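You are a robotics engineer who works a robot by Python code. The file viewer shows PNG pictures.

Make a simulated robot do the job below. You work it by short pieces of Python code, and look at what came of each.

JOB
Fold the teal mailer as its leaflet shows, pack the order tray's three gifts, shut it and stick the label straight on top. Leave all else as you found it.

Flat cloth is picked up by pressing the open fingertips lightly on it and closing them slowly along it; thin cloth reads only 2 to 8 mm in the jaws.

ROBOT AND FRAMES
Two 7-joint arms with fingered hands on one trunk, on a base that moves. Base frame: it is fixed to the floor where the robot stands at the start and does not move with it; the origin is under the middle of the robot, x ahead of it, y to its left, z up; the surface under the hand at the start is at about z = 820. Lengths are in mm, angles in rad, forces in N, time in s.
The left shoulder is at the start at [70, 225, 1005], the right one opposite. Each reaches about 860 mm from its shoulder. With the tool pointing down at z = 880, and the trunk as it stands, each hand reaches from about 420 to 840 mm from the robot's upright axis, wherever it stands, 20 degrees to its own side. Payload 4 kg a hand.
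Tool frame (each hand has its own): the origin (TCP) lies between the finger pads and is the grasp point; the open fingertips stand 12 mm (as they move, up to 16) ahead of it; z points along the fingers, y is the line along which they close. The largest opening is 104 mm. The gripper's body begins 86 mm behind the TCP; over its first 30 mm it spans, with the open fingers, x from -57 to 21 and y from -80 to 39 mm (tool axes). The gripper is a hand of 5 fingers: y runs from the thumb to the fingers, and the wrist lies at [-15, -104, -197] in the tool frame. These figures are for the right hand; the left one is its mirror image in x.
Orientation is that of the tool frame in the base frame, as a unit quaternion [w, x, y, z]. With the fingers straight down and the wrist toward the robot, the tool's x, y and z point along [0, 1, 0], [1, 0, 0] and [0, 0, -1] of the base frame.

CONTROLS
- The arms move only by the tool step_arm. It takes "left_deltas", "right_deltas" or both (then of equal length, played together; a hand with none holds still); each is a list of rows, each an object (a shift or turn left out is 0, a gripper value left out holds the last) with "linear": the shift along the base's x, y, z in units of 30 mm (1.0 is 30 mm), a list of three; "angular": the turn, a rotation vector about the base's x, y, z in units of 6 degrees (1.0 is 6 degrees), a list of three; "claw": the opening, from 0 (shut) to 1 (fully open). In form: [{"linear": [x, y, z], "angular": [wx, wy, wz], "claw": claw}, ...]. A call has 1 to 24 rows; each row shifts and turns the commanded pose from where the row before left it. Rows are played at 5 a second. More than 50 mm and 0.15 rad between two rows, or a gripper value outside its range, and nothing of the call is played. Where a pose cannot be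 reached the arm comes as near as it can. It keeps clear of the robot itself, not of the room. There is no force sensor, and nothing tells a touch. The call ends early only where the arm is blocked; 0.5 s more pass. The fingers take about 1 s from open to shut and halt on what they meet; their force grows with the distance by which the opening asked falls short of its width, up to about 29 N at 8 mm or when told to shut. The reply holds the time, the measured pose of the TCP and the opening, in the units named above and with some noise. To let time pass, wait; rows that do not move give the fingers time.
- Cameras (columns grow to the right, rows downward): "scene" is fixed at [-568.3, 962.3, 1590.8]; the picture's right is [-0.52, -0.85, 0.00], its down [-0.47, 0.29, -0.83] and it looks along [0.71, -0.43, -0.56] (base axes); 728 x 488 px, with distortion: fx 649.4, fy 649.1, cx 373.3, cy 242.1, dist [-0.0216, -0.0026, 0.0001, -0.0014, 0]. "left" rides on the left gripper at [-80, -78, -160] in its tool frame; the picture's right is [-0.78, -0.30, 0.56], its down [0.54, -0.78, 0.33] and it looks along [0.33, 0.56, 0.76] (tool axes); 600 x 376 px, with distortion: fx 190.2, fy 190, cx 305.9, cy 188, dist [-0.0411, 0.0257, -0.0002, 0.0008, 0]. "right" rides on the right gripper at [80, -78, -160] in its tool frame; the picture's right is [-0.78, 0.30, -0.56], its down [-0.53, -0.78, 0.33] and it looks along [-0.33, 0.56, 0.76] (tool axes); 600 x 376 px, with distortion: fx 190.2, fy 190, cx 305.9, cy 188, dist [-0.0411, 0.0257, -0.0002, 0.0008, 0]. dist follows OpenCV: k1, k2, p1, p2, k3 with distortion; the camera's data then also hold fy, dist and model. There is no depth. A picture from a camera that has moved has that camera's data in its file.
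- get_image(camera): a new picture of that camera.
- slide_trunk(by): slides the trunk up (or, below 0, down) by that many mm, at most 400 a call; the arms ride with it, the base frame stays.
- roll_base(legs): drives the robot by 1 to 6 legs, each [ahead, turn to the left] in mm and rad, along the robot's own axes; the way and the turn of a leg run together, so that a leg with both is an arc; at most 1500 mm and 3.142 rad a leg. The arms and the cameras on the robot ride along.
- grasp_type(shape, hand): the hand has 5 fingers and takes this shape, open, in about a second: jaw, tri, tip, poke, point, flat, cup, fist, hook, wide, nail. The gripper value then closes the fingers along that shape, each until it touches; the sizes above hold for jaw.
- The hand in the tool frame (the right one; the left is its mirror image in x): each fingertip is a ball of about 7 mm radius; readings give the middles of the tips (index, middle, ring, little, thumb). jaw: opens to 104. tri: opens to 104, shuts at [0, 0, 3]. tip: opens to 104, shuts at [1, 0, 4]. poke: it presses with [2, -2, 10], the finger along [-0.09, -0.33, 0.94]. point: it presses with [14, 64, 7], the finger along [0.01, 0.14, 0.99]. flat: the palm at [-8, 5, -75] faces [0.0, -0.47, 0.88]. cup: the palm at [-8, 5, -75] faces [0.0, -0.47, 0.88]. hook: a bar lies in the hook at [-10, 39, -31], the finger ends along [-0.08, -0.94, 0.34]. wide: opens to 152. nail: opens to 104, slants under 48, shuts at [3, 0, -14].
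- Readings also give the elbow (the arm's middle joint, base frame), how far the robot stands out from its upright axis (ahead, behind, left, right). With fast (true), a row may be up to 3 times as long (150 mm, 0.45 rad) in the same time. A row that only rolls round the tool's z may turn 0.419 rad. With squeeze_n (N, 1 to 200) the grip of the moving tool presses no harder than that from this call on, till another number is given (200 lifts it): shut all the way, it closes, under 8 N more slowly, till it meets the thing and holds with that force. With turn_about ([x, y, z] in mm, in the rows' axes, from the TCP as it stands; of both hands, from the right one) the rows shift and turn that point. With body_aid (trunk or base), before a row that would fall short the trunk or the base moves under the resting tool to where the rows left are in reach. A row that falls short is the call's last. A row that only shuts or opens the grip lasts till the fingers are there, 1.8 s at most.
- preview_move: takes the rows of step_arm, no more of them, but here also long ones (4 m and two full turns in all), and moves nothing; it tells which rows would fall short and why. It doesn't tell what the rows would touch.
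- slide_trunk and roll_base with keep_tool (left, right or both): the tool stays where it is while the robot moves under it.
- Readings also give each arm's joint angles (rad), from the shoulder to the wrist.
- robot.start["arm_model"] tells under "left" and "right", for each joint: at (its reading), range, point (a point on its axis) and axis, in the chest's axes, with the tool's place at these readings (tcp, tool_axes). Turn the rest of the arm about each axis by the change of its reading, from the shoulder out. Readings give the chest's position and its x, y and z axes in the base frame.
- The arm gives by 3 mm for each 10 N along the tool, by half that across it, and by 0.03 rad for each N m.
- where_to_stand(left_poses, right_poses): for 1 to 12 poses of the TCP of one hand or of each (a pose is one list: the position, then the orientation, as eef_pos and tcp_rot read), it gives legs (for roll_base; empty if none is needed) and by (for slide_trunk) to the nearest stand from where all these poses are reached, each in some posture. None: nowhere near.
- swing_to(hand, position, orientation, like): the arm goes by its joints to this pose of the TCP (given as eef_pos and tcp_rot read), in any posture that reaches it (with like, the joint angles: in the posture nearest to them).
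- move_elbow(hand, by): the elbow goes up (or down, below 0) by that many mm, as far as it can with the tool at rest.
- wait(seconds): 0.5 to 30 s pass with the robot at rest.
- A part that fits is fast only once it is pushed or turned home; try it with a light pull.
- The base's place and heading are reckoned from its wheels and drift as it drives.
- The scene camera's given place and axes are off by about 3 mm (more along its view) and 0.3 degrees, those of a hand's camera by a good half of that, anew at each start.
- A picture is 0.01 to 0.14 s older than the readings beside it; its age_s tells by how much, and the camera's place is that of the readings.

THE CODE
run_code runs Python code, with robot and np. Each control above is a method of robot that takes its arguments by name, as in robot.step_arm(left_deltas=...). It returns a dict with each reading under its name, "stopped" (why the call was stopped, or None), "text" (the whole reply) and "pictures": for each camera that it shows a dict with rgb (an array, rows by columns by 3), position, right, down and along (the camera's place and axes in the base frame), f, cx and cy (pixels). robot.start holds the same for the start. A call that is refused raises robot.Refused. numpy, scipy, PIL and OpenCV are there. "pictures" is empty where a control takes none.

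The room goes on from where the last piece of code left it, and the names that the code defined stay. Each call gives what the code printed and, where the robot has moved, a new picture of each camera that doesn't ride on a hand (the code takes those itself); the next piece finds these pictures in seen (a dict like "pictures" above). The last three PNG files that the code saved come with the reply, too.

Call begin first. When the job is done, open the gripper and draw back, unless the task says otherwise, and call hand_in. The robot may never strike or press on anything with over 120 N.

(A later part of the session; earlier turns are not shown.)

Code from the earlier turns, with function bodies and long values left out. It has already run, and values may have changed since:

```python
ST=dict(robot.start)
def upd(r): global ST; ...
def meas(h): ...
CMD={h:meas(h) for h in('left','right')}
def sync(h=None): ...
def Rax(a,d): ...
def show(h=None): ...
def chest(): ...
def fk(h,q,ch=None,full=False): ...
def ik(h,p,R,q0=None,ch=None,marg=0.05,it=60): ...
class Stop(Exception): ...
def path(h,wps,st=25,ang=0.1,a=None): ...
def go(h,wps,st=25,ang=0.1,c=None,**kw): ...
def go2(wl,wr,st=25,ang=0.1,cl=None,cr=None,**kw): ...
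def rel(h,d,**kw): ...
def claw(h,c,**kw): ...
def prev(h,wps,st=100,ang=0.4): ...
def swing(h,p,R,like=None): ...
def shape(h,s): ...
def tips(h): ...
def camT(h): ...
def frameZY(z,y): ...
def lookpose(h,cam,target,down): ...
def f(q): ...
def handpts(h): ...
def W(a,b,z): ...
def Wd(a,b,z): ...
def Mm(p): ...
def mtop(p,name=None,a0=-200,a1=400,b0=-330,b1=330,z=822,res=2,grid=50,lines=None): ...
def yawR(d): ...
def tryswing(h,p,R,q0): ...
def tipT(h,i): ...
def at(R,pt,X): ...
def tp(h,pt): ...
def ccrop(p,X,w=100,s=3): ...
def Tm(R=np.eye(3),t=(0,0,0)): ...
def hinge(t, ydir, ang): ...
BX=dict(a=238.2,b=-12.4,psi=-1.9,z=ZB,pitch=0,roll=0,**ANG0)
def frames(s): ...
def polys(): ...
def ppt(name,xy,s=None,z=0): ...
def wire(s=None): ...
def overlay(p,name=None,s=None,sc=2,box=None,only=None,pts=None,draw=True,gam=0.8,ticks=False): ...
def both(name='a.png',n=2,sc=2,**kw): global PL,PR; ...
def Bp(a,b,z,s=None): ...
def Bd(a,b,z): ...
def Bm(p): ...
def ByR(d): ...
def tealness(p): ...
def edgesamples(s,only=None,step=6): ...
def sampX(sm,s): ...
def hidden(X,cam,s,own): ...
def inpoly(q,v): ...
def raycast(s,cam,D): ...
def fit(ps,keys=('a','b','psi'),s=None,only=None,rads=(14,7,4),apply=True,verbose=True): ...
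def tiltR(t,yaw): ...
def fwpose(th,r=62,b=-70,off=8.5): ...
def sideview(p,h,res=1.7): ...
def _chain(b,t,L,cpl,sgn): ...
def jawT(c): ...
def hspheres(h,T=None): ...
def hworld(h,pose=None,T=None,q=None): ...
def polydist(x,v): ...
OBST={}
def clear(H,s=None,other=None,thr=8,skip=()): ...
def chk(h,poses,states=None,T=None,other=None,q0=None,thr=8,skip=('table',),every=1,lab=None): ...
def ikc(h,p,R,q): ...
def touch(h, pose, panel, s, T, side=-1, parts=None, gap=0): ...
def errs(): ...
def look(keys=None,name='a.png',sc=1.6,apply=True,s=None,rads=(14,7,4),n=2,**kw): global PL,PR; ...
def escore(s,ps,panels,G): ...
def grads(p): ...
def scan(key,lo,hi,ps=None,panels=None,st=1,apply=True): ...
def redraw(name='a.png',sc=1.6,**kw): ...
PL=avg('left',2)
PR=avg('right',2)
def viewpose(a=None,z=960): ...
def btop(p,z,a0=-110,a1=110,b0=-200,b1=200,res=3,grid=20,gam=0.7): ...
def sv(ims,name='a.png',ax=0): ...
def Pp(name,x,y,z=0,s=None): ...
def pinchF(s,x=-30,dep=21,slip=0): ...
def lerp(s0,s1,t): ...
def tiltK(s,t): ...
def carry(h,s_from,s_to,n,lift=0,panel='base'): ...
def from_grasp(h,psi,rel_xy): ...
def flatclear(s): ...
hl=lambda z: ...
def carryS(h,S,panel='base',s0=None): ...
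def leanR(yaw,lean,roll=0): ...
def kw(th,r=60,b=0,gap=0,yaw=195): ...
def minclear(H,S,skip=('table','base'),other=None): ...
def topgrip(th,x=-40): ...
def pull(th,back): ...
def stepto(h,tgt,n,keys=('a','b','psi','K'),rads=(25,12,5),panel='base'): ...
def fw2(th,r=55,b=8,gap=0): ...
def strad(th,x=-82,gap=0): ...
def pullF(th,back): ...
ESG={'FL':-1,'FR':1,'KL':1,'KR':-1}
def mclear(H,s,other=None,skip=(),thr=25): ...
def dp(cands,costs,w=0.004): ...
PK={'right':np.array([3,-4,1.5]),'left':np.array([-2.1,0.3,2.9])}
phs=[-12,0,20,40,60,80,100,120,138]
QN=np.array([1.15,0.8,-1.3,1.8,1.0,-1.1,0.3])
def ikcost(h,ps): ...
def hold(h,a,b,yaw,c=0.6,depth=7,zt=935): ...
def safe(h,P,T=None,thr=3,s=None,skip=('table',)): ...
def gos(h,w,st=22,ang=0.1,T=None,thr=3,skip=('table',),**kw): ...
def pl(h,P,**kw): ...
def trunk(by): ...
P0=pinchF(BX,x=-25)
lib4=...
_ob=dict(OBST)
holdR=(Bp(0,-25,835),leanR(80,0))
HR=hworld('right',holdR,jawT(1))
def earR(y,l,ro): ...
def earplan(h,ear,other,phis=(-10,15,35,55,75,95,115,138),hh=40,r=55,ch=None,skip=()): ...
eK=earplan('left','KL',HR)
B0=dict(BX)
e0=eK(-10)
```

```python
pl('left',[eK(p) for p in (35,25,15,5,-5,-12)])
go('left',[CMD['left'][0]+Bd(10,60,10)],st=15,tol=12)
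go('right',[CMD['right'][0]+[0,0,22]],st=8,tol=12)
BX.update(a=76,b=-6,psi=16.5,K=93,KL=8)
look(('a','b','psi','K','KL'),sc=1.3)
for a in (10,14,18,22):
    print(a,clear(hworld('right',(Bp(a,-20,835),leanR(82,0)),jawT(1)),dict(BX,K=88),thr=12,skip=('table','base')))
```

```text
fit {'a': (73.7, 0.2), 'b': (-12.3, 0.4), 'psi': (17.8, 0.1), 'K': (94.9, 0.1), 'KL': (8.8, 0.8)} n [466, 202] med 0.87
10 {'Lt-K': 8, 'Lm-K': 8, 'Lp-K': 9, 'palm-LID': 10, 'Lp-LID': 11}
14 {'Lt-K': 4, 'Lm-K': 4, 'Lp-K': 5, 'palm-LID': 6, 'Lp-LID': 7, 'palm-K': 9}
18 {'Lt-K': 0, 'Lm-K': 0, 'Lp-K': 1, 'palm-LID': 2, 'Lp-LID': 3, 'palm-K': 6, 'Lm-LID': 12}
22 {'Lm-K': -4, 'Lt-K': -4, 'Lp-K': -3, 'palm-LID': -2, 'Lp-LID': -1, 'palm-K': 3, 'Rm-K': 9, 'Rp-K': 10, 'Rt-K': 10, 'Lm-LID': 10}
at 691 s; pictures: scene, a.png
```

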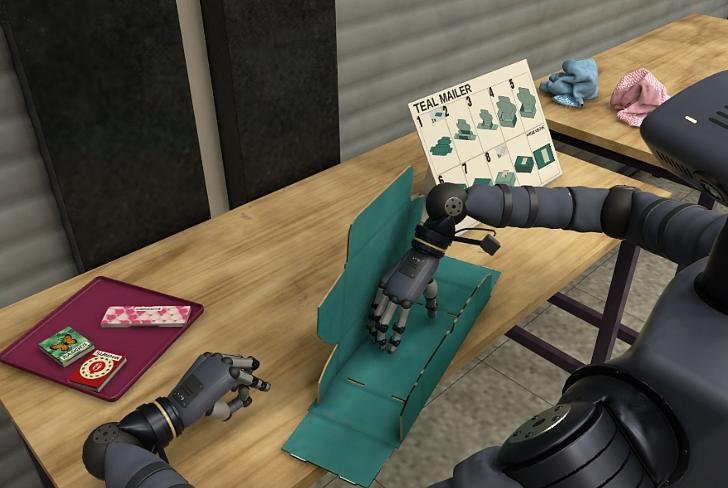

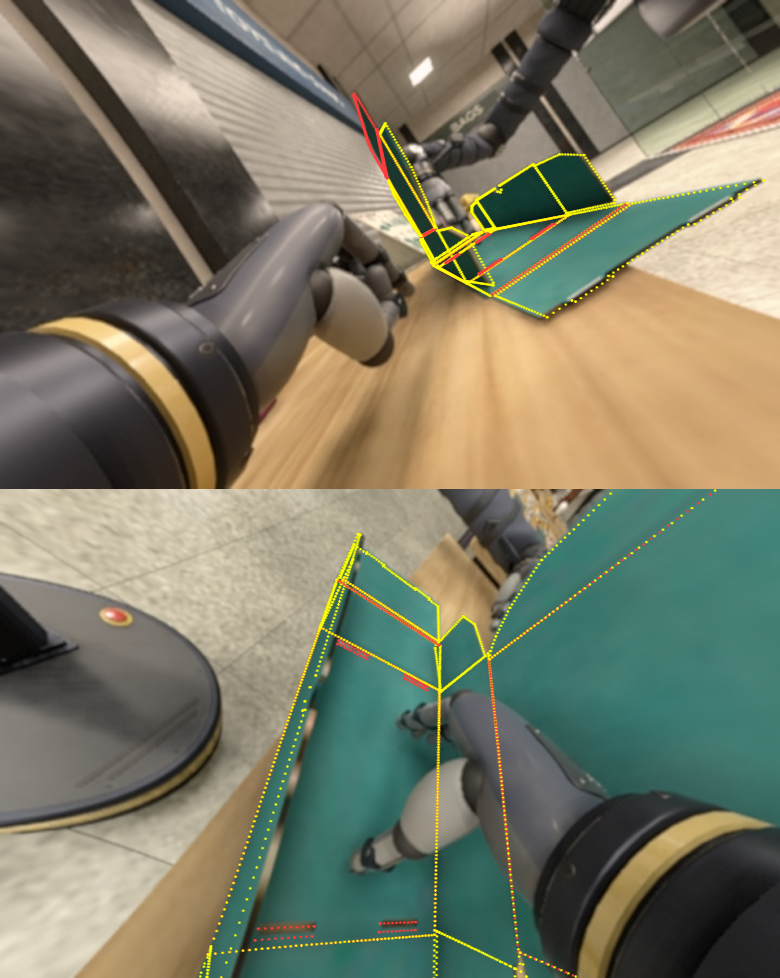

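```python
def rollabout(h,pt,axis,deg):
    p,R=CMD[h];Q=Rax(axis,deg);return (pt+Q@(p-pt),Q@R)
go('right',[(Bp(4,-20,846),leanR(82,0)),Bp(7,-20,840),Bp(7,-20,825)],st=5,tol=14)
go('right',[rollabout('right',Bp(7,-20,830),Bd(0,1,0),7)],ang=0.025,tol=14);print(errs())
BX['K']=88;look(('a','b','psi','K','LID'),sc=1.3);B0=dict(BX)
HR=hworld('right',meas('right'));print(clear(HR,thr=8))
eK=earplan('left','KL',HR,hh=24,skip=('table','SL','PL','IL','base'))
q=chk('left',[eK(p) for p in phs],[dict(BX,KL=max(p,8)) for p in phs],T='poke',other=HR,lab=phs,thr=10,skip=())
```

```text
[[-0.8, -0.2, 2.0], [-0.2, -0.8, 12.6]]
fit {'a': (77.1, 0.2), 'b': (-7.3, 0.5), 'psi': (17.8, 0.1), 'K': (92.1, 0.3), 'LID': (-0.3, 0.5)} n [470, 102] med 0.56
{'wrist-DR': -1, 'Mt-base': 2, 'wrist-LID': 3, 'Mt-table': 4, 'Rt-base': 5, 'palm-LID': 5, 'Tt-base': 6, 'It-base': 6, 'Rt-table': 6, 'Lp-K': 7, 'Lp-LID': 7, 'It-table': 7, 'palm-K': 8, 'Tt-table': 8}
KL [((-120, 70, 0), 0.0), ((-120, 70, 0), 0.0), ((-120, 70, 0), 0.0), ((-90, 70, 0), 0.0), ((-75, 70, 0), 0.0), ((-75, 70, 0), 0.0), ((-75, 70, 0), 0.0), ((-75, 70, 0), 1.6)]
-12 ik 0.0 mg 0.07 {'wrist-table': -46, 'fore-table': -42, 'cam-table': -22, 'palm-table': -16, 'Tp-table': -8, 'Tm-table': -6, 'Tt-table': 6}
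0 ik 0.0 mg 0.1 {'wrist-table': -46, 'fore-table': -42, 'cam-table': -22, 'palm-table': -16, 'Tp-table': -8, 'Tm-table': -6, 'Tt-table': 6}
20 ik 0.0 mg 0.16 {'wrist-table': -46, 'fore-table': -42, 'cam-table': -23, 'palm-table': -17, 'Tp-table': -9, 'Tm-table': -7, 'Tm-IL': 0}
40 ik 0.0 mg 0.34 {'wrist-table': -46, 'fore-table': -43, 'cam-table': -24, 'palm-table': -18, 'Tp-IL': -11, 'Tp-table': -10, 'Tm-IL': -9}
60 ik 0.0 mg 0.69 {'wrist-table': -42, 'fore-table': -37, 'palm-table': -18, 'Tp-IL': -12, 'Tm-IL': -10, 'Tp-table': -10, 'Tm-table': -8}
80 ik 0.0 mg 0.6 {'wrist-table': -16, 'palm-IL': -14, 'palm-table': -13, 'Tp-SL': -12, 'Tp-PL': -12, 'Tm-SL': -10, 'Tm-PL': -10}
100 ik 0.0 mg 0.57 {'wrist-IL': -27, 'palm-IL': -20, 'wrist-table': -18, 'palm-table': -15, 'Tp-SL': -12, 'Tp-table': -11, 'Tm-SL': -10}
120 ik 0.0 mg 0.56 {'wrist-IL': -34, 'wrist-table': -26, 'palm-IL': -20, 'palm-table': -19, 'Tp-SL': -12, 'cam-IL': -12, 'Tm-SL': -10}
138 ik 0.0 mg 0.55 {'wrist-IL': -43, 'wrist-table': -32, 'palm-IL': -20, 'palm-table': -18, 'fore-IL': -17, 'fore-table': -17, 'Tp-SL': -12}
at 699 s; pictures: scene, a.png
```

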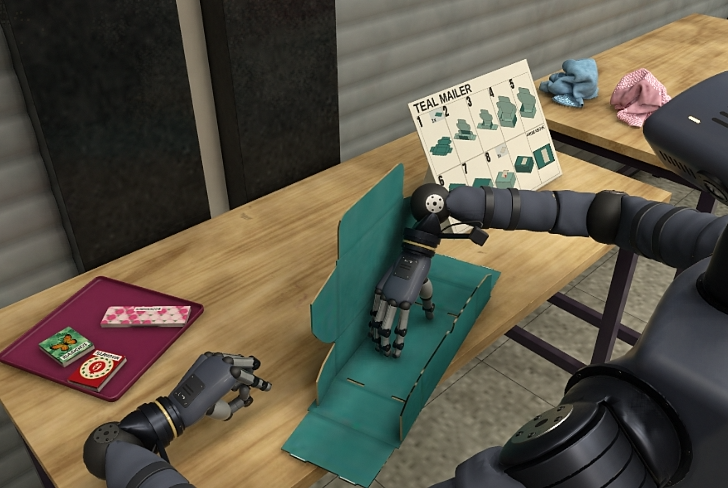

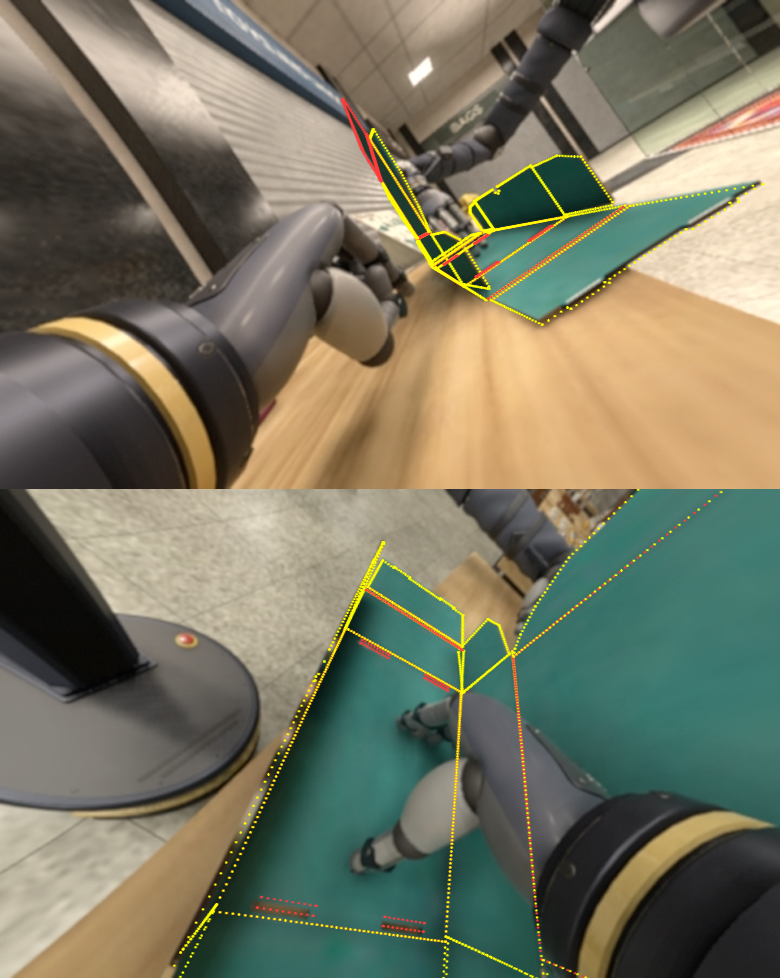

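```python
p,R=rollabout('right',Bp(7,-20,830),Bd(0,1,0),3);go('right',[(p+[0,0,3],R)],ang=0.025,tol=14);print(errs())
look(('a','b','psi','K','LID'),sc=1.3);B0=dict(BX)
HR=hworld('right',meas('right'))
import inspect
def earplan(h,ear,other,phis=(-10,15,35,55,75,95,115,138),hh=25,r=55):
    g=1 if h=='left' else -1
    grid=[(g*y,l,g*ro) for y in range(-135,1,15) for l in (15,30,42,52) for ro in (-30,0,30)]
    C=[];K=[];flat=('table','base','SL','SR','PL','PR','IL','IR')
    for ph in phis:
        s=dict(BX,**{ear:max(ph,BX[ear])});X=Pp(ear,ESG[ear]*hh,r,-9.5,dict(BX,**{ear:ph}));cs=[];ks=[]
        for y,l,ro in grid:
            ps=at(earR(y,l,ro),PK[h],X);H=hworld(h,ps,'poke')
            c=clear(H,s,other,thr=14,skip=(('It',ear),));m=min([v+(11 if k=='Im-'+ear else 8 if k.split('-')[-1] in flat else 3) for k,v in c.items()]+[14])
            k=(14-m)**2*0.1;cs.append(ps);ks.append(k+(ikcost(h,ps) if k<20 else 100))
        C.append(cs);K.append(ks)
    idx=dp(C,K);print(ear,[(grid[j],round(float(K[i][j]),1)) for i,j in enumerate(idx)])
    G=np.array([grid[j] for j in idx])
    return lambda ph,off=9.5,dh=0,dr=0:at(earR(*[np.interp(ph,phis,G[:,i]) for i in range(3)]),PK[h],Pp(ear,ESG[ear]*(hh+dh),r+dr,-off,dict(BX,**{ear:ph})))
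eK=earplan('left','KL',HR)
q=chk('left',[eK(p) for p in phs],[dict(BX,KL=max(p,8)) for p in phs],T='poke',other=HR,lab=phs,thr=10,skip=())
```

```text
[[-0.5, -0.2, 2.0], [2.0, 0.8, 8.8]]
fit {'a': (77.0, 0.2), 'b': (-7.5, 0.5), 'psi': (17.7, 0.1), 'K': (88.7, 0.3), 'LID': (0.2, 0.5)} n [468, 100] med 0.53
KL [((-105, 52, -30), 0.0), ((-105, 52, -30), 0.9), ((-105, 52, -30), 0.0), ((-90, 52, -30), 0.0), ((-90, 52, -30), 0.1), ((-90, 52, -30), 1.6), ((-75, 52, 0), 1.6), ((-45, 52, 30), 0.9)]
-12 ik 0.0 mg 0.67 {}
0 ik 0.0 mg 0.76 {'Tm-KL': 8, 'It-KL': 8, 'Tt-KL': 9}
20 ik 0.0 mg 0.83 {'It-KL': 1, 'Im-KL': 4, 'Tm-KL': 9}
40 ik 0.0 mg 0.76 {'It-KL': 1, 'Im-KL': 3}
60 ik 0.0 mg 0.55 {'It-KL': 1, 'Im-KL': 3}
80 ik 0.0 mg 0.52 {'Im-KL': 1, 'It-KL': 2, 'Ip-KL': 9}
100 ik 0.0 mg 0.52 {'Im-KL': 0, 'It-KL': 1, 'Ip-KL': 7}
120 ik 0.0 mg 0.49 {'It-KL': 1, 'Im-KL': 1, 'Mm-KL': 7, 'Mp-KL': 7, 'Ip-KL': 8}
138 ik 0.0 mg 0.37 {'Im-KL': 2, 'It-KL': 2, 'Mm-KL': 8, 'Mp-KL': 8}
at 704 s; pictures: scene, a.png
```

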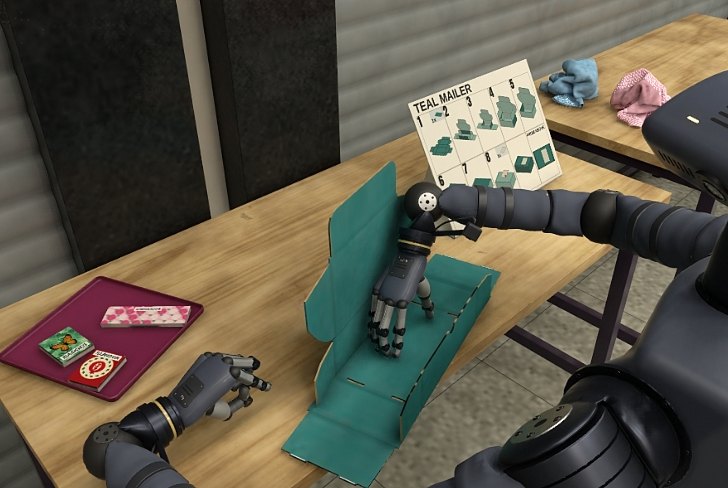

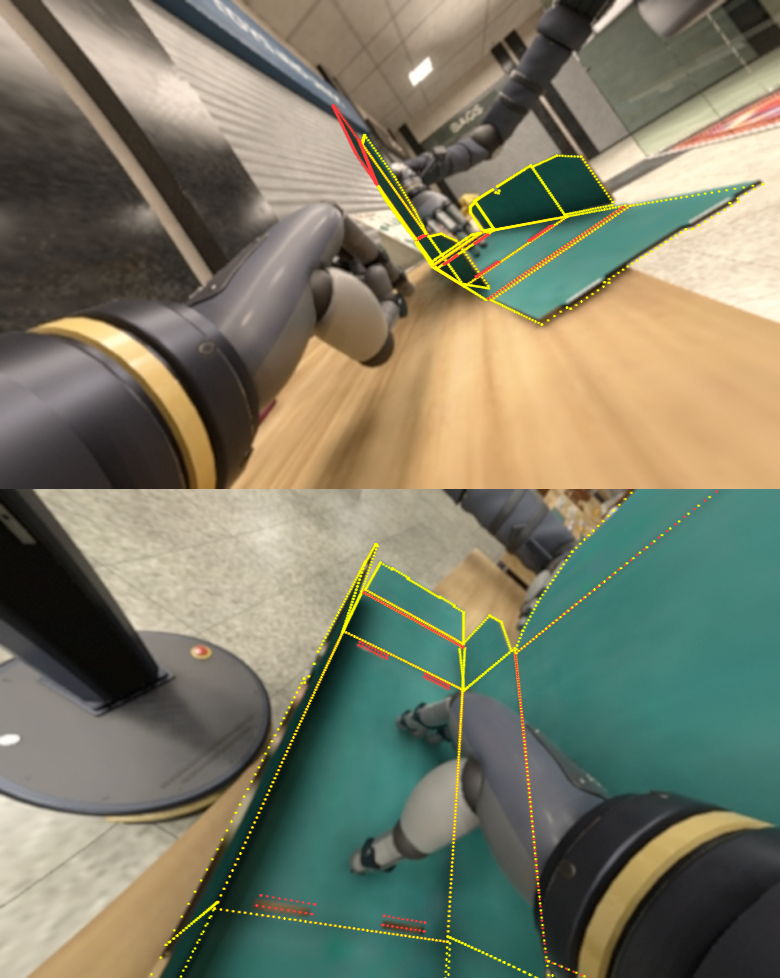

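```python
def sweep(h,ear,e,chunks,dh=0):
    p0=BX['psi']
    for tt in chunks:
        pl(h,[e(p,dh=dh*min(1,max(0,p-10)/30)) for p in tt]);BX[ear]=tt[-1]-4
        s=look(('a','b','psi','K',ear),apply=False,sc=1.4,n=1);print(tt[-1],errs())
        if abs(s['psi']-p0)>2.0: print('slip');return False
    return True
e0=eK(-10)
gos('left',[(e0[0]+Bd(10,55,0),e0[1]),e0],thr=2)
sweep('left','KL',eK,((-5,0,5,10,15,20,25),(29,33,37,41,45),range(50,81,5)),dh=2)
```

```text
fit {'a': (78.9, 0.2), 'b': (-7.9, 0.6), 'psi': (17.9, 0.1), 'K': (89.0, 0.1), 'KL': (36.1, 4.0)} n [243, 84] med 0.98
25 [[-1.1, 0.3, 0.6], [1.9, 0.8, 8.7]]
fit {'a': (79.4, 0.3), 'b': (-8.9, 0.4), 'psi': (18.0, 0.1), 'K': (89.2, 0.1), 'KL': (46.6, 2.9)} n [174, 87] med 0.89
45 [[-0.2, 0.2, 0.1], [2.0, 1.2, 8.9]]
fit {'a': (74.8, 0.2), 'b': (-6.2, 0.6), 'psi': (17.2, 0.1), 'K': (88.6, 0.1), 'KL': (87.6, 2.5)} n [244, 67] med 0.48
80 [[-0.4, 0.9, 0.9], [2.1, 1.1, 8.8]]
at 720 s; pictures: scene, a.png
```

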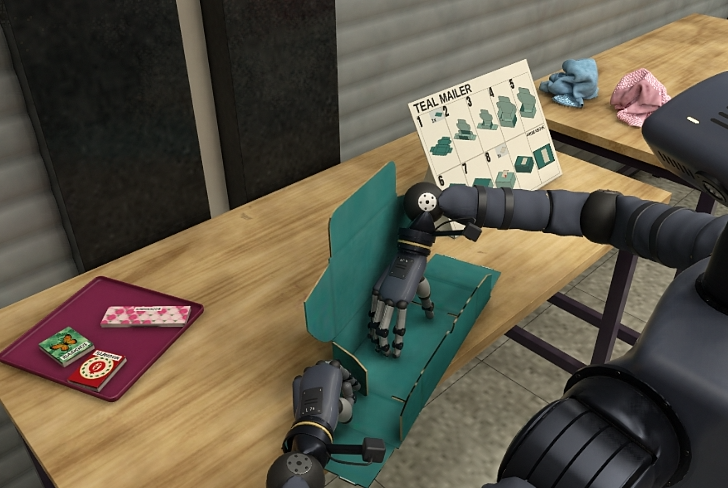

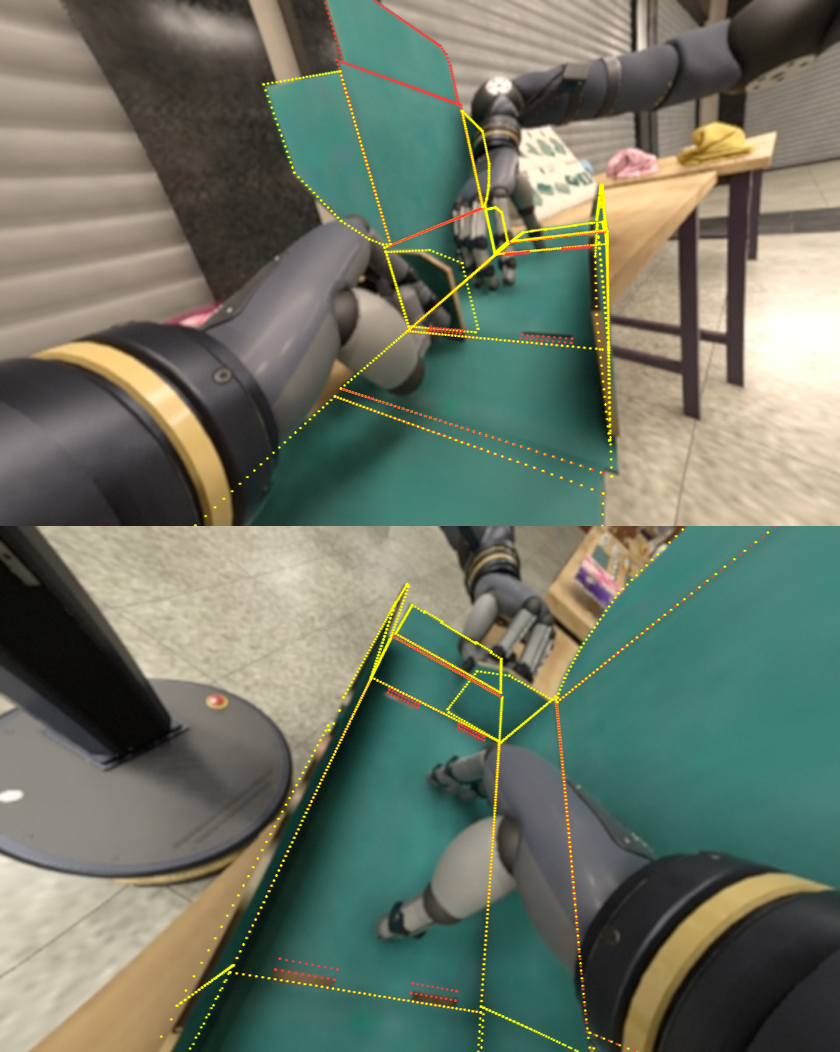

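```python
pl('left',[eK(p,dh=2) for p in list(range(84,136,4))+[136]]);upd(robot.wait(seconds=1));print(errs())
BX['KL']=132;look(None,name='b.png',sc=1.2)
pl('left',[eK(p,dh=2) for p in range(130,59,-6)])
go('left',[CMD['left'][0]+Bd(-5,50,10),(Bp(-5,240,930),leanR(-60,15))],st=20,tol=9)
BX['KL']=92;look(('a','b','psi','K'),sc=1.3);scan('KL',75,115,apply=True);redraw(sc=1.3)
```

```text
[[0.2, 0.1, 2.0], [1.8, 1.1, 8.5]]
MSG ["left hand out of reach, approached as far as the arm can: row 7 (row 7: the arm can't take that pose from this posture; short by 9.0 mm and 0.07 rad)"]
STOPPED None
left pos [  5.6 672.  894.3] err [ 24.5  -7.9 -35.7] rerr [-19.9  -7.5  -1.8] grip 0.0 elbow [-380.7, 960.2, 1116.8] q [1.925, 1.501, -2.377, 2.251, -0.25, 0.061, 1.768]
right pos [121.4 457.2 837.7] err [1.1 1.1 9.4] rerr [ 0.8  0.1 -0.1] grip 96.3 elbow [30.1, 125.2, 1011.8] q [1.201, 0.426, -1.239, 1.351, 1.805, -1.389, -0.899]
Traceback (most recent call last):
  File "code94", line 5, in <module>
    go('left',[CMD['left'][0]+Bd(-5,50,10),(Bp(-5,240,930),leanR(-60,15))],st=20,tol=9)
    ~~^^^^^^^^^^^^^^^^^^^^^^^^^^^^^^^^^^^^^^^^^^^^^^^^^^^^^^^^^^^^^^^^^^^^^^^^^^^^^^^^^
Stop
at 735 s; pictures: scene, b.png
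```

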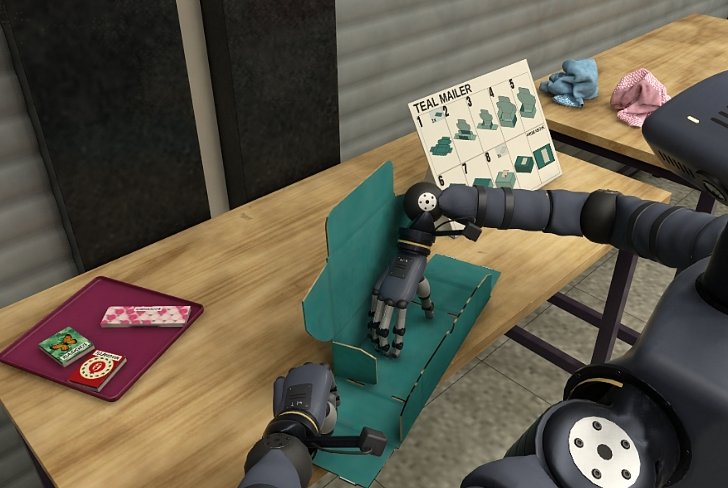

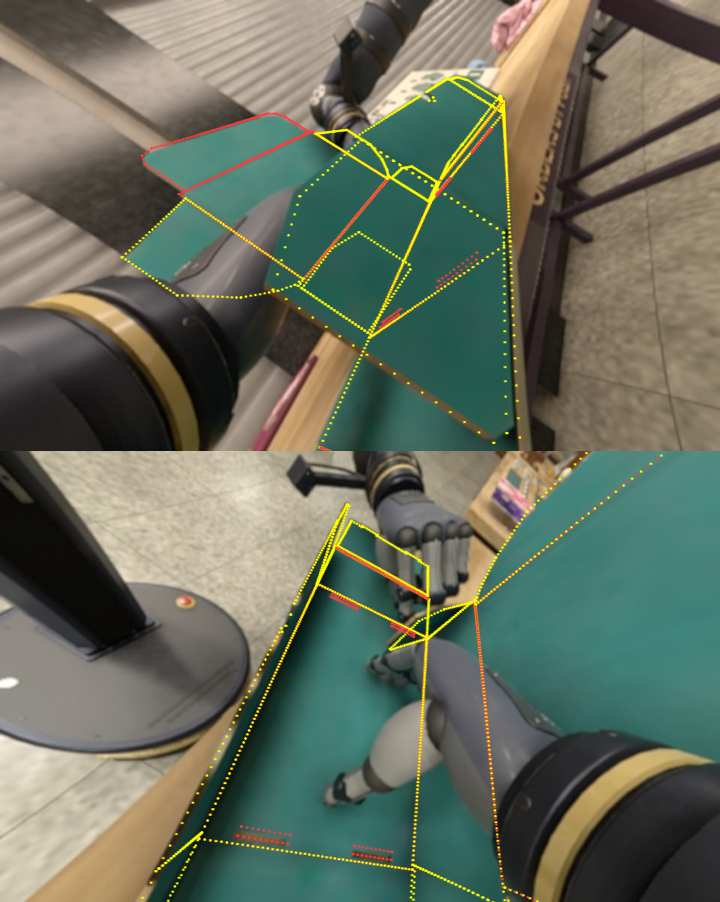

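```python
r=upd(robot.move_elbow(hand='left',by=-110));show('left');sync('left')
go('left',[(Bp(15,235,925),leanR(-70,12))],st=20,ang=0.07,tol=9);show('left')
BX['KL']=92;look(('a','b','psi','K'),sc=1.3);scan('KL',70,115,apply=True);redraw(sc=1.3)
sv([btop(p,z,a0=-100,a1=100,b0=40,b1=200,res=3.5) for z in (893,) for p in (PL,PR)],'b.png',1)
```

```text
left pos [  5.3 671.8 894.5] err [-0.3 -0.2  0.2] rerr [-0.1  0.2 -0.1] grip 0.0 elbow [-394.3, 956.4, 1076.3] q [0.147, 1.473, -0.529, 2.25, -1.234, 0.169, 2.702]
left pos [  2.1 685.5 925.5] err [ 1.3 -0.3  0.5] rerr [-0.  -0.1 -0. ] grip 0.0 elbow [-303.8, 844.7, 868.9] q [0.283, 0.641, 0.103, 2.276, -1.899, 1.602, 2.911]
fit {'a': (74.5, 0.2), 'b': (-7.6, 0.2), 'psi': (17.3, 0.0), 'K': (87.5, 0.1)} n [301, 80] med 0.46
scan KL [(101.0, 3.65)]
at 747 s; pictures: scene, a.png, b.png
```

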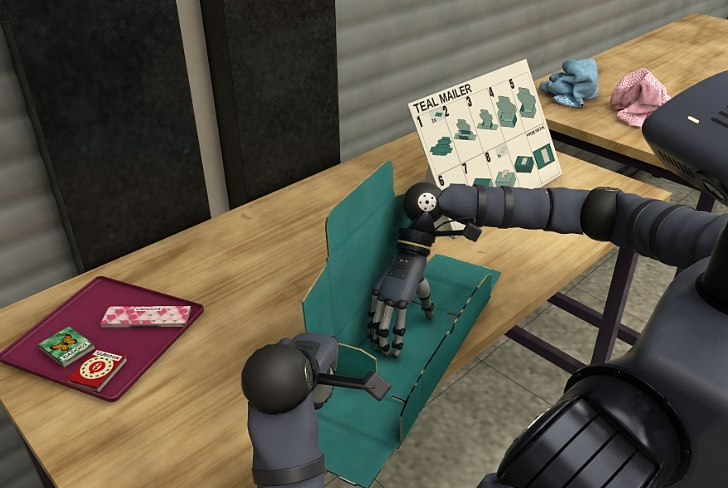

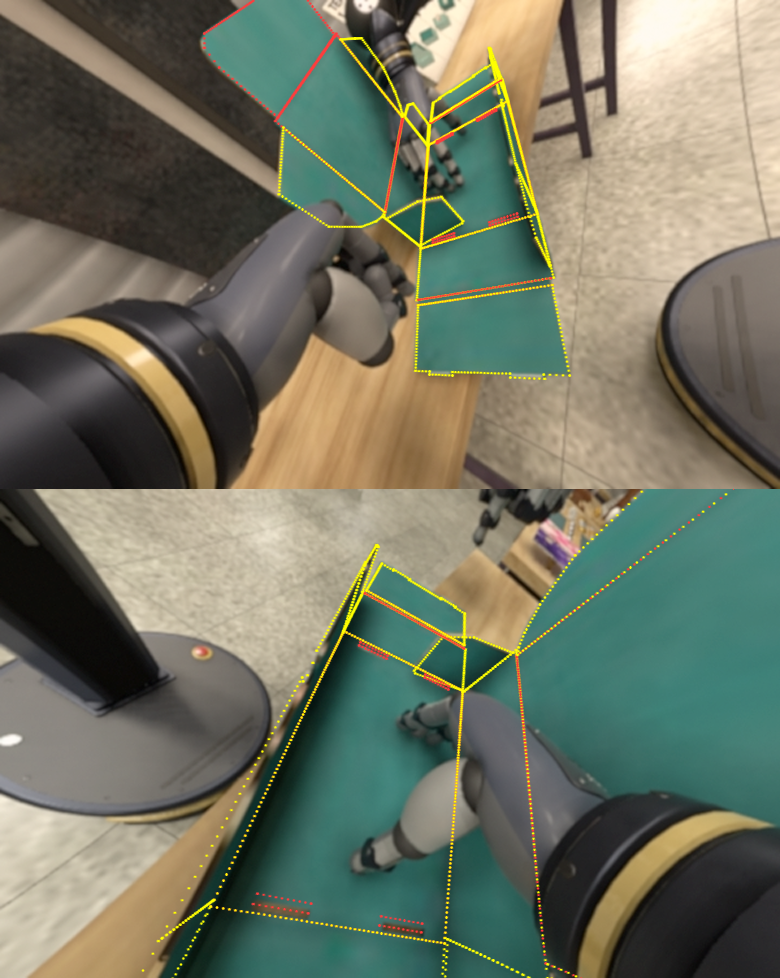

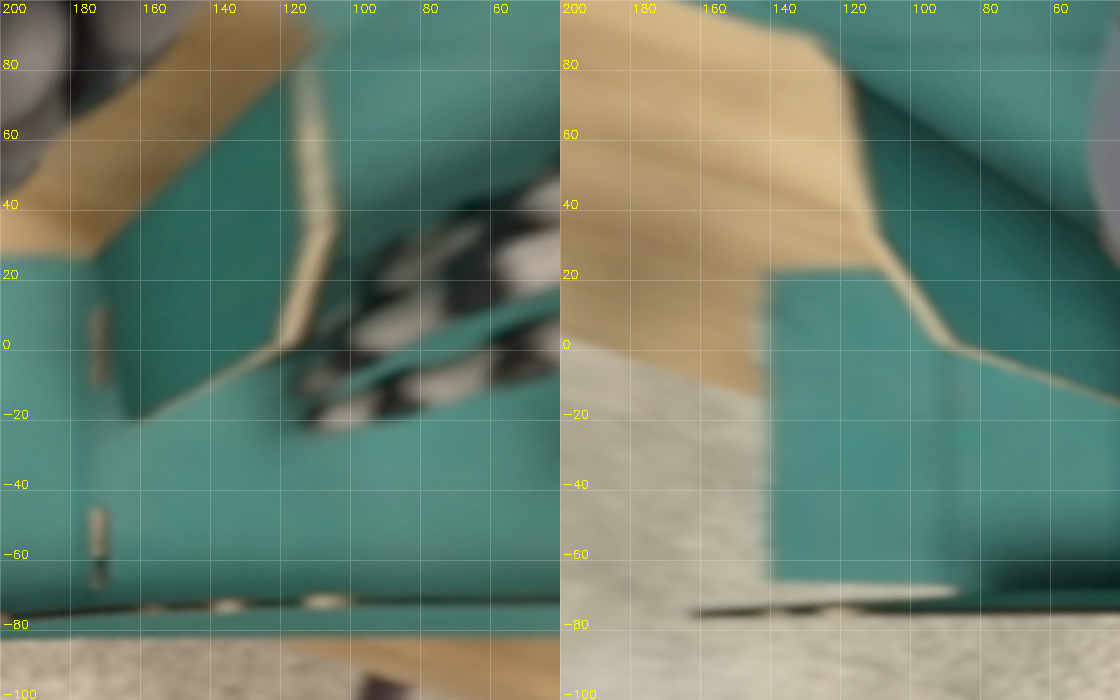

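```python
tg=(W(10,420,1020),yawR(-62)@Rax([1,0,0],-12))
r=prev('left',[tg],st=30,ang=0.1)
if 'every row' in r['text']:
    go('left',[tg],st=25,tol=9);show('left')
    tryswing('left',tg[0],tg[1],QN)
```

```text
every row is in reach
left fingertips at the last pose, as now bent (base frame): [[-52.0, 876.0, 1017.0], [-54.0, 895.0, 1065.0], [-45.0, 909.0, 1072.0], [-38.0, 919.0, 1079.0], [-64.0, 883.0, 1059.0]]
left pos [ -51.2  878.5 1020.9] err [1.8 0.9 0.9] rerr [-0.2 -0.1  0.4] grip 0.0 elbow [-364.9, 939.2, 990.7] q [0.253, 1.136, 0.426, 1.768, -1.243, 1.71, 2.436]
target [ 1.22  1.69 -1.02  1.77  2.35 -1.26 -0.99] 0.0
left pos [ -53.3  876.9 1020.1] err [-0.3 -0.7  0.1] rerr [-0.1  0.   0.3] grip 0.0 elbow [-437.6, 947.1, 1139.7] q [1.049, 1.707, -0.873, 1.773, 2.381, -1.232, -1.009]
at 759 s; pictures: scene
```

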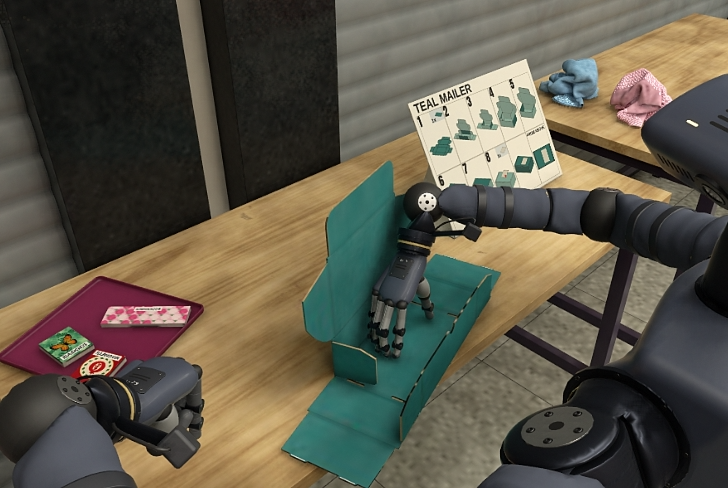

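```python
r=upd(robot.move_elbow(hand='left',by=-130));show('left');sync('left')
go('right',[rollabout('right',Bp(7,-20,830),Bd(0,1,0),-10)],ang=0.04,tol=14)
go('right',[CMD['right'][0]+[0,0,18],CMD['right'][0]+Bd(-18,0,50),CMD['right'][0]+Bd(-28,0,110)],st=12,tol=12)
go('left',[(W(30,300,1010),yawR(-45))],st=25,tol=9)
trunk(100)
BX['K']=91;look(('a','b','psi','K'),sc=1.2);scan('F',80,100,panels=['F','FL','FR']);scan('KL',80,115)
def grabF(h,x):
    P0=pinchF(BX,x=x)
    gos(h,[(P0[0]+[0,0,45],P0[1])],c=0.35,T=jawT(0.4));upd(robot.wait(seconds=0.5));assert ST[h+'_grip_width']>30
    go(h,[P0],st=12,tol=6);claw(h,0,squeeze_n=22,tol=9);upd(robot.wait(seconds=0.5));print(Bm(tips(h))[[0,4]].tolist(),errs())
    rel(h,[0,0,1.5],tol=9);look(('a','b','psi','K'),sc=1.2,n=1)
def letgo(h,up=55):
    claw(h,0.4,squeeze_n=200,tol=14);upd(robot.wait(seconds=0.5));assert ST[h+'_grip_width']>30
    go(h,[CMD[h][0]-CMD[h][1][:,2]*up],st=15,tol=9)
grabF('right',-25)
stepto('right',dict(BX,a=80,b=0,psi=0),12)
stepto('right',dict(BX,a=78,b=5,psi=-16),12)
```

```text
left pos [ -53.   877.  1019.8] err [ 0.  -0.6 -0.2] rerr [-0.1  0.   0.3] grip 0.0 elbow [-412.0, 949.1, 1065.5] q [2.901, 1.751, -2.489, 1.773, 2.135, -1.442, -0.833]
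ERR {'right': np.float64(12.47441869130804)}
left pos [ -53.1  878.5 1018.4] err [-0.1  1.5 -1.4] rerr [0. 0. 0.] grip 0.0 elbow [-414.7, 953.2, 1063.0] q [2.897, 1.752, -2.489, 1.773, 2.135, -1.44, -0.836]
right pos [ 92.6 441.5 935.4] err [ -3.4  -1.  -12. ] rerr [-2.  0. -0.] grip 96.4 elbow [30.5, 80.7, 1053.0] q [1.339, 0.578, -1.185, 1.691, 1.817, -1.374, -0.709]
Traceback (most recent call last):
  File "code97", line 4, in <module>
    go('right',[CMD['right'][0]+[0,0,18],CMD['right'][0]+Bd(-18,0,50),CMD['right'][0]+Bd(-28,0,110)],st=12,tol=12)
    ~~^^^^^^^^^^^^^^^^^^^^^^^^^^^^^^^^^^^^^^^^^^^^^^^^^^^^^^^^^^^^^^^^^^^^^^^^^^^^^^^^^^^^^^^^^^^^^^^^^^^^^^^^^^^^
Stop
at 769 s; pictures: scene
```

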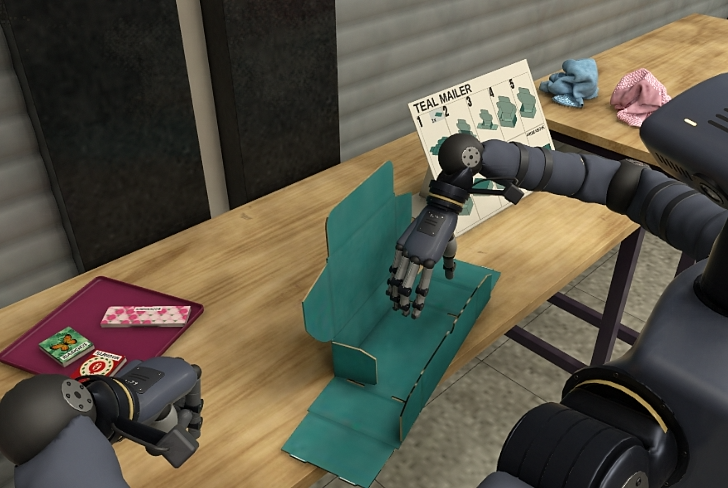

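```python
upd(robot.wait(seconds=0.5));sync()
tg=(W(60,400,1030),yawR(-45))
tryswing('left',tg[0],tg[1],[0.8,1.1,-0.7,1.7,1.7,-1.4,-0.2])
go('left',[(W(30,300,1010),yawR(-45))],st=25,tol=9);show('left')
trunk(100)
BX['K']=90;look(('a','b','psi','K'),sc=1.2);scan('F',80,100,panels=['F','FL','FR']);scan('KL',80,115)
def grabF(h,x):
    P0=pinchF(BX,x=x)
    gos(h,[(P0[0]+[0,0,45],P0[1])],c=0.35,T=jawT(0.4));upd(robot.wait(seconds=0.5));assert ST[h+'_grip_width']>30
    go(h,[P0],st=12,tol=6);claw(h,0,squeeze_n=22,tol=9);upd(robot.wait(seconds=0.5));print(Bm(tips(h))[[0,4]].tolist(),errs())
    rel(h,[0,0,1.5],tol=9);look(('a','b','psi','K'),sc=1.2,n=1)
def letgo(h,up=55):
    claw(h,0.4,squeeze_n=200,tol=14);upd(robot.wait(seconds=0.5));assert ST[h+'_grip_width']>30
    go(h,[CMD[h][0]-CMD[h][1][:,2]*up],st=15,tol=9)
grabF('right',-25)
stepto('right',dict(BX,a=80,b=0,psi=0),12)
stepto('right',dict(BX,a=78,b=5,psi=-16),12)
```

```text
target [ 0.92  1.4  -0.47  1.8   1.81 -1.43 -0.37] 0.0
left pos [   0.3  868.9 1030.1] err [ 0.1 -0.3  0.1] rerr [-0.1  0.1  0.1] grip 0.0 elbow [-355.6, 961.3, 1087.7] q [1.08, 1.412, -0.616, 1.785, 1.838, -1.442, -0.36]
left pos [  -6.4  764.  1010.9] err [ 0.5 -1.   0.9] rerr [0.  0.  0.1] grip 0.0 elbow [-340.6, 957.2, 1085.3] q [1.07, 1.363, -0.667, 2.103, 1.716, -1.33, -0.024]
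trunk None [-385.4, 395.5, 1206.1] [[0.2, -1.8, 0.0], [-0.2, -0.3, 0.4]]
fit {'a': (73.1, 0.2), 'b': (-6.5, 0.3), 'psi': (17.1, 0.1), 'K': (87.1, 0.1)} n [198, 230] med 0.98
scan F [(94.0, 10.4), (82.0, 8.53), (99.0, 7.71)]
scan KL [(98.0, 3.16), (81.0, 0.9)]
[[-68.3, -18.0, 871.3], [-80.9, -23.5, 872.3]] [[-0.3, 0.4, -0.3], [1.2, 0.4, 0.6]]
fit {'a': (74.9, 0.2), 'b': (-10.8, 0.3), 'psi': (15.0, 0.0), 'K': (87.3, 0.1)} n [306, 172] med 0.63
fit {'a': (78.8, 0.1), 'b': (-1.2, 0.3), 'psi': (-1.1, 0.1), 'K': (88.2, 0.2)} n [240, 191] med 0.62
  clear (184, 98) hand yaw 2.1
fit {'a': (78.1, 0.1), 'b': (5.3, 0.3), 'psi': (-15.9, 0.1), 'K': (89.4, 0.2)} n [255, 197] med 0.62
  clear (131, 168) hand yaw -12.8
at 801 s; pictures: scene, a.png
```

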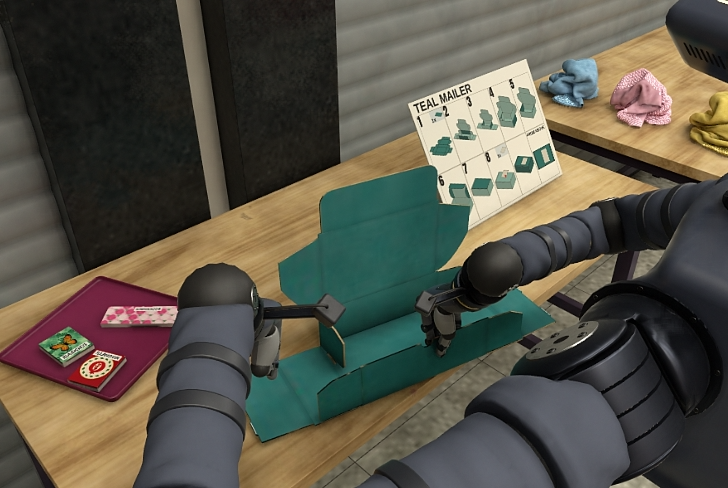

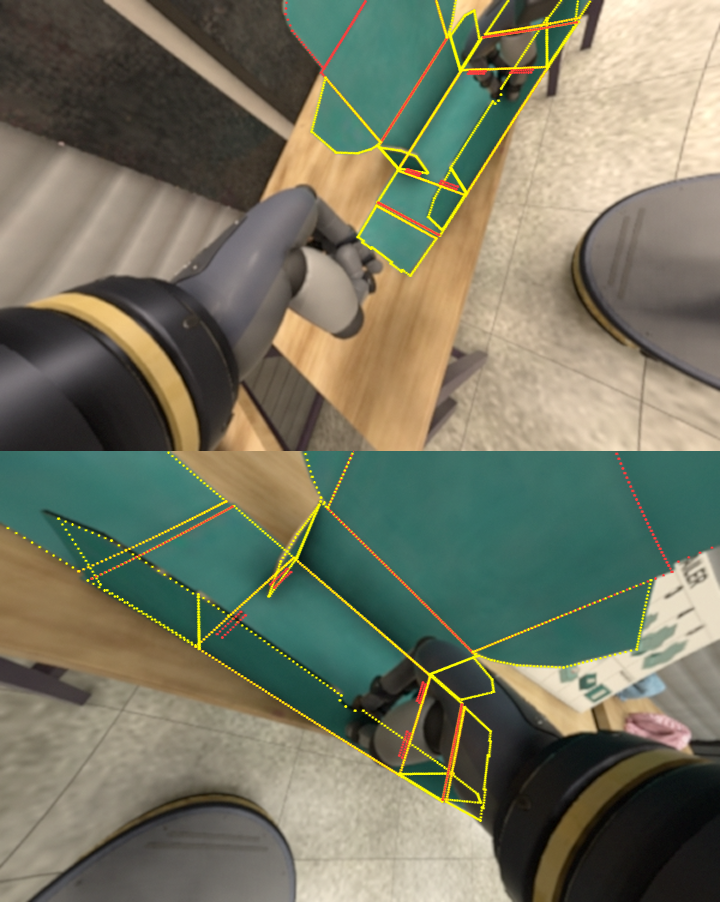

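```python
letgo('right')
gos('right',[(W(0,-260,960),yawR(15))]);shape('right','poke');upd(robot.wait(seconds=1));PK['right']=tipT('right',0);print(ST['right_fingertips'])
gos('left',[(W(0,300,1010),yawR(-15))]);shape('left','jaw');claw('left',1)
look(('a','b','psi','K'),sc=1.2)
hold('left',7,12,-82,c=1,depth=8,zt=935)
c0=CMD['left'];e0_=meas('left')[0]-c0[0];trunk(-100);CMD['left']=(meas('left')[0]-e0_,c0[1])
p,R=rollabout('left',Bp(7,12,830),Bd(0,1,0),10);go('left',[(p+[0,0,2],R)],ang=0.025,tol=14);print(errs())
look(('a','b','psi','K','LID'),sc=1.3);show()
def ikcost(h,ps):
    q,e=ik(h,ps[0],ps[1],QN,it=25,marg=0.12)
    if e>1: return 100+e
    el=fk(h,q,full=True)[2][3]
    return max(0,900-el[2])*0.2+max(0,0.5-abs(q[5]))*5
HL=hworld('left',meas('left'))
eK=earplan('right','KR',HL)
q=chk('right',[eK(p) for p in phs],[dict(BX,KR=max(p,0)) for p in phs],T='poke',other=HL,lab=phs,thr=10,skip=())
```

```text
right poke [[1.1, 10.0, 5.3], [-9.8, -3.6, -42.5], [-25.0, -7.3, -48.7], [-37.7, -8.6, -56.1], [36.7, 39.7, -31.5]] 0.0
[[5.1, -12.5, -1.9], [-9.0, -3.9, -47.2], [-25.0, -6.9, -55.2], [-37.4, -8.1, -62.4], [14.2, 7.1, -38.1]]
left jaw [[-5.9, 55.5, 3.2], [10.5, 50.8, 3.4], [27.5, 50.3, 2.1], [43.0, 47.4, -13.8], [-1.0, -56.0, 2.9]] 94.6
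fit {'a': (77.6, 0.2), 'b': (5.1, 0.3), 'psi': (-16.1, 0.1), 'K': (90.3, 0.1)} n [205, 208] med 0.8
hold [[0.7, 0.3, 5.3], [0.1, -0.0, 3.0]]
trunk None [-385.6, 395.6, 1109.3] [[0.5, 1.5, 5.0], [-0.1, 0.4, 2.4]]
[[1.4, -0.1, 6.3], [-1.2, -1.4, -0.4]]
fit {'a': (76.4, 0.1), 'b': (4.2, 0.3), 'psi': (-15.6, 0.1), 'K': (87.2, 0.4), 'LID': (1.3, 0.7)} n [109, 204] med 0.42
left pos [112.8 501.  835.1] err [1.4 0.2 6.3] rerr [-1.5 -1.1  0.2] grip 96.2 elbow [-99.3, 784.8, 974.4] q [1.098, 0.375, -1.073, 1.395, 1.637, -1.41, -0.75]
right pos [ 86.8 211.1 962. ] err [-0.9 -1.6 -0.4] rerr [0. 0. 0.] grip 0.0 elbow [-144.0, -115.3, 1104.2] q [1.375, 1.412, -1.164, 2.347, 1.306, -1.23, 0.679]
KR [((120, 52, 30), 0.9), ((120, 52, 30), 3.6), ((105, 52, 30), 2.5), ((90, 52, 30), 0.9), ((75, 52, 30), 3.8), ((45, 42, 30), 3.6), ((15, 30, 30), 12.1), ((0, 30, 30), 26.0)]
-12 ik 0.0 mg 0.37 {}
0 ik 0.0 mg 0.52 {'Tm-KR': 0, 'Tt-KR': 1, 'It-KR': 3, 'Im-KR': 6}
20 ik 0.0 mg 0.61 {'It-KR': 0, 'Im-KR': 2, 'Tm-KR': 5, 'Tt-KR': 6, 'Ip-KR': 10}
40 ik 0.0 mg 0.74 {'It-KR': -1, 'Im-KR': 1, 'Tm-KR': 7, 'Tt-KR': 8, 'Ip-KR': 9}
60 ik 0.0 mg 0.66 {'It-KR': -2, 'Im-KR': 0, 'Ip-KR': 8, 'Tm-KR': 8, 'Tt-KR': 9}
80 ik 0.0 mg 0.39 {'It-KR': -2, 'Im-KR': -1, 'Ip-KR': 7, 'Tm-KR': 8, 'Tt-KR': 9}
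100 ik 0.0 mg 0.19 {'It-KR': 0, 'Im-KR': 0, 'Tm-KR': 4, 'Ip-KR': 5, 'Tt-KR': 5, 'palm-FR': 8}
120 ik 0.0 mg 0.28 {'Im-KR': 0, 'It-KR': 1, 'Tm-KR': 1, 'Tt-KR': 2, 'Ip-KR': 4}
138 ik 0.0 mg 0.29 {'Im-KR': -2, 'It-KR': -1, 'Ip-KR': 2, 'Tm-KR': 2, 'Tt-KR': 3, 'Tm/Im': 11, 'Tt/Im': 14}
at 827 s; pictures: scene, a.png
```

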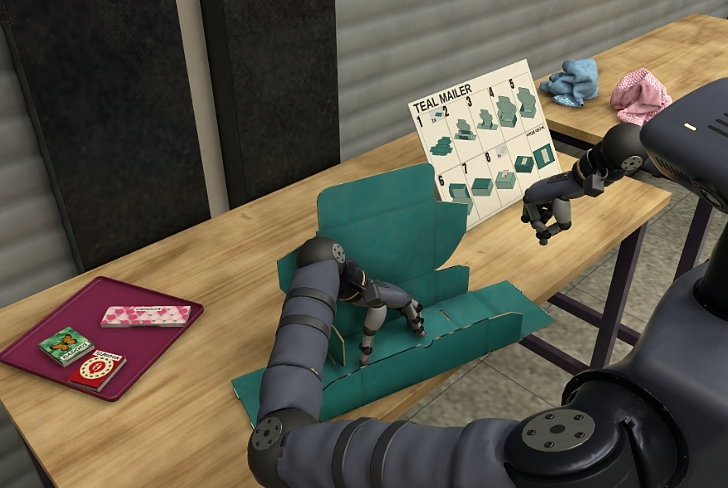

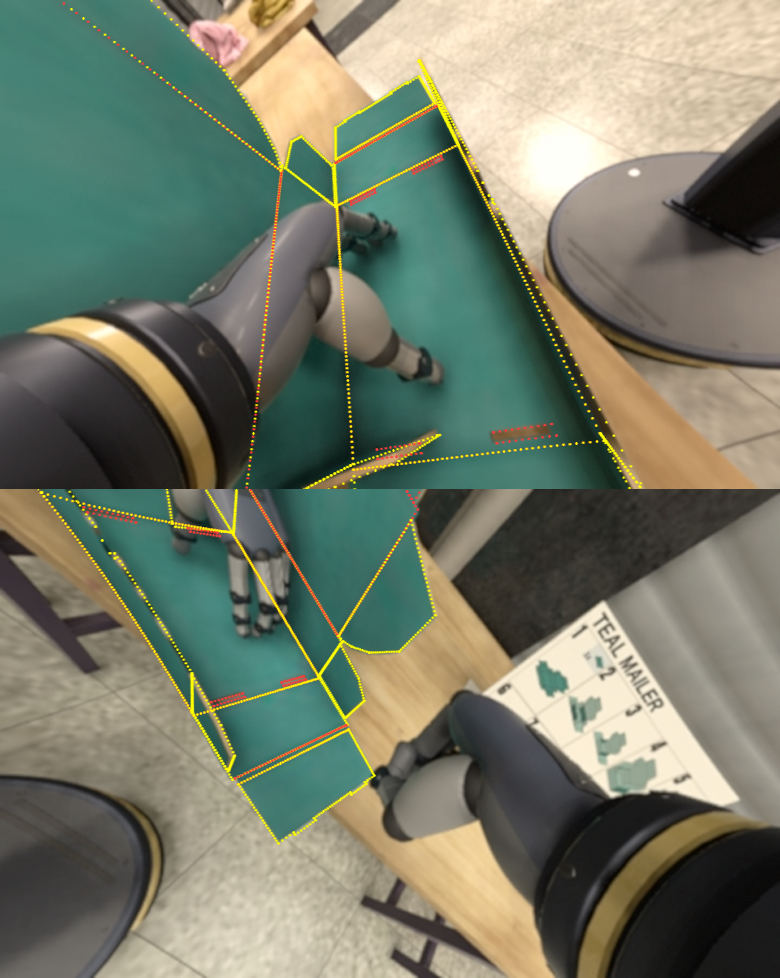

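```python
def poke(h):
    for via in ('tip','jaw','nail','tip'):
        if ST[h+'_shape']=='poke' or via!='tip' or True: robot.grasp_type(shape=via,hand=h);upd(robot.wait(seconds=0.5))
        robot.grasp_type(shape='poke',hand=h);upd(robot.wait(seconds=1.5));t=tipT(h,0);print(via,t,tipT(h,4))
        if t[1]>-3.5: PK[h]=t;return
    raise Stop()
gos('right',[(W(0,-290,960),yawR(-5))]);poke('right')
eK=earplan('right','KR',HL)
q=chk('right',[eK(p) for p in phs],[dict(BX,KR=max(p,0)) for p in phs],T='poke',other=HL,lab=phs,thr=10,skip=())
```

```text
tip [ 1.6 -0.8  3.6] [  5.6  -4.2 -39.9]
KR [((120, 52, 30), 0.0), ((120, 52, 30), 0.0), ((105, 52, 30), 0.0), ((90, 52, 30), 0.0), ((90, 52, 30), 0.1), ((90, 52, 30), 1.8), ((75, 52, 0), 1.6), ((60, 52, -30), 2.0)]
-12 ik 0.0 mg 0.34 {}
0 ik 0.0 mg 0.5 {'It-KR': 0, 'Im-KR': 3, 'Tm-KR': 8, 'Tt-KR': 9}
20 ik 0.0 mg 0.59 {'It-KR': 1, 'Im-KR': 3}
40 ik 0.0 mg 0.71 {'It-KR': 1, 'Im-KR': 3}
60 ik 0.0 mg 0.69 {'It-KR': 1, 'Im-KR': 2}
80 ik 0.0 mg 0.65 {'Im-KR': 1, 'It-KR': 2, 'Ip-KR': 9}
100 ik 0.0 mg 0.63 {'Im-KR': 0, 'It-KR': 1, 'Ip-KR': 6}
120 ik 0.0 mg 0.63 {'Im-KR': 1, 'It-KR': 2, 'Mm-KR': 7, 'Mp-KR': 7, 'Ip-KR': 9}
138 ik 0.0 mg 0.61 {'It-KR': 3, 'Im-KR': 4, 'Rp-KR': 7, 'Rm-KR': 7, 'Mm-KR': 8, 'Mp-KR': 8, 'Lm-KR': 9}
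at 837 s; pictures: scene
```

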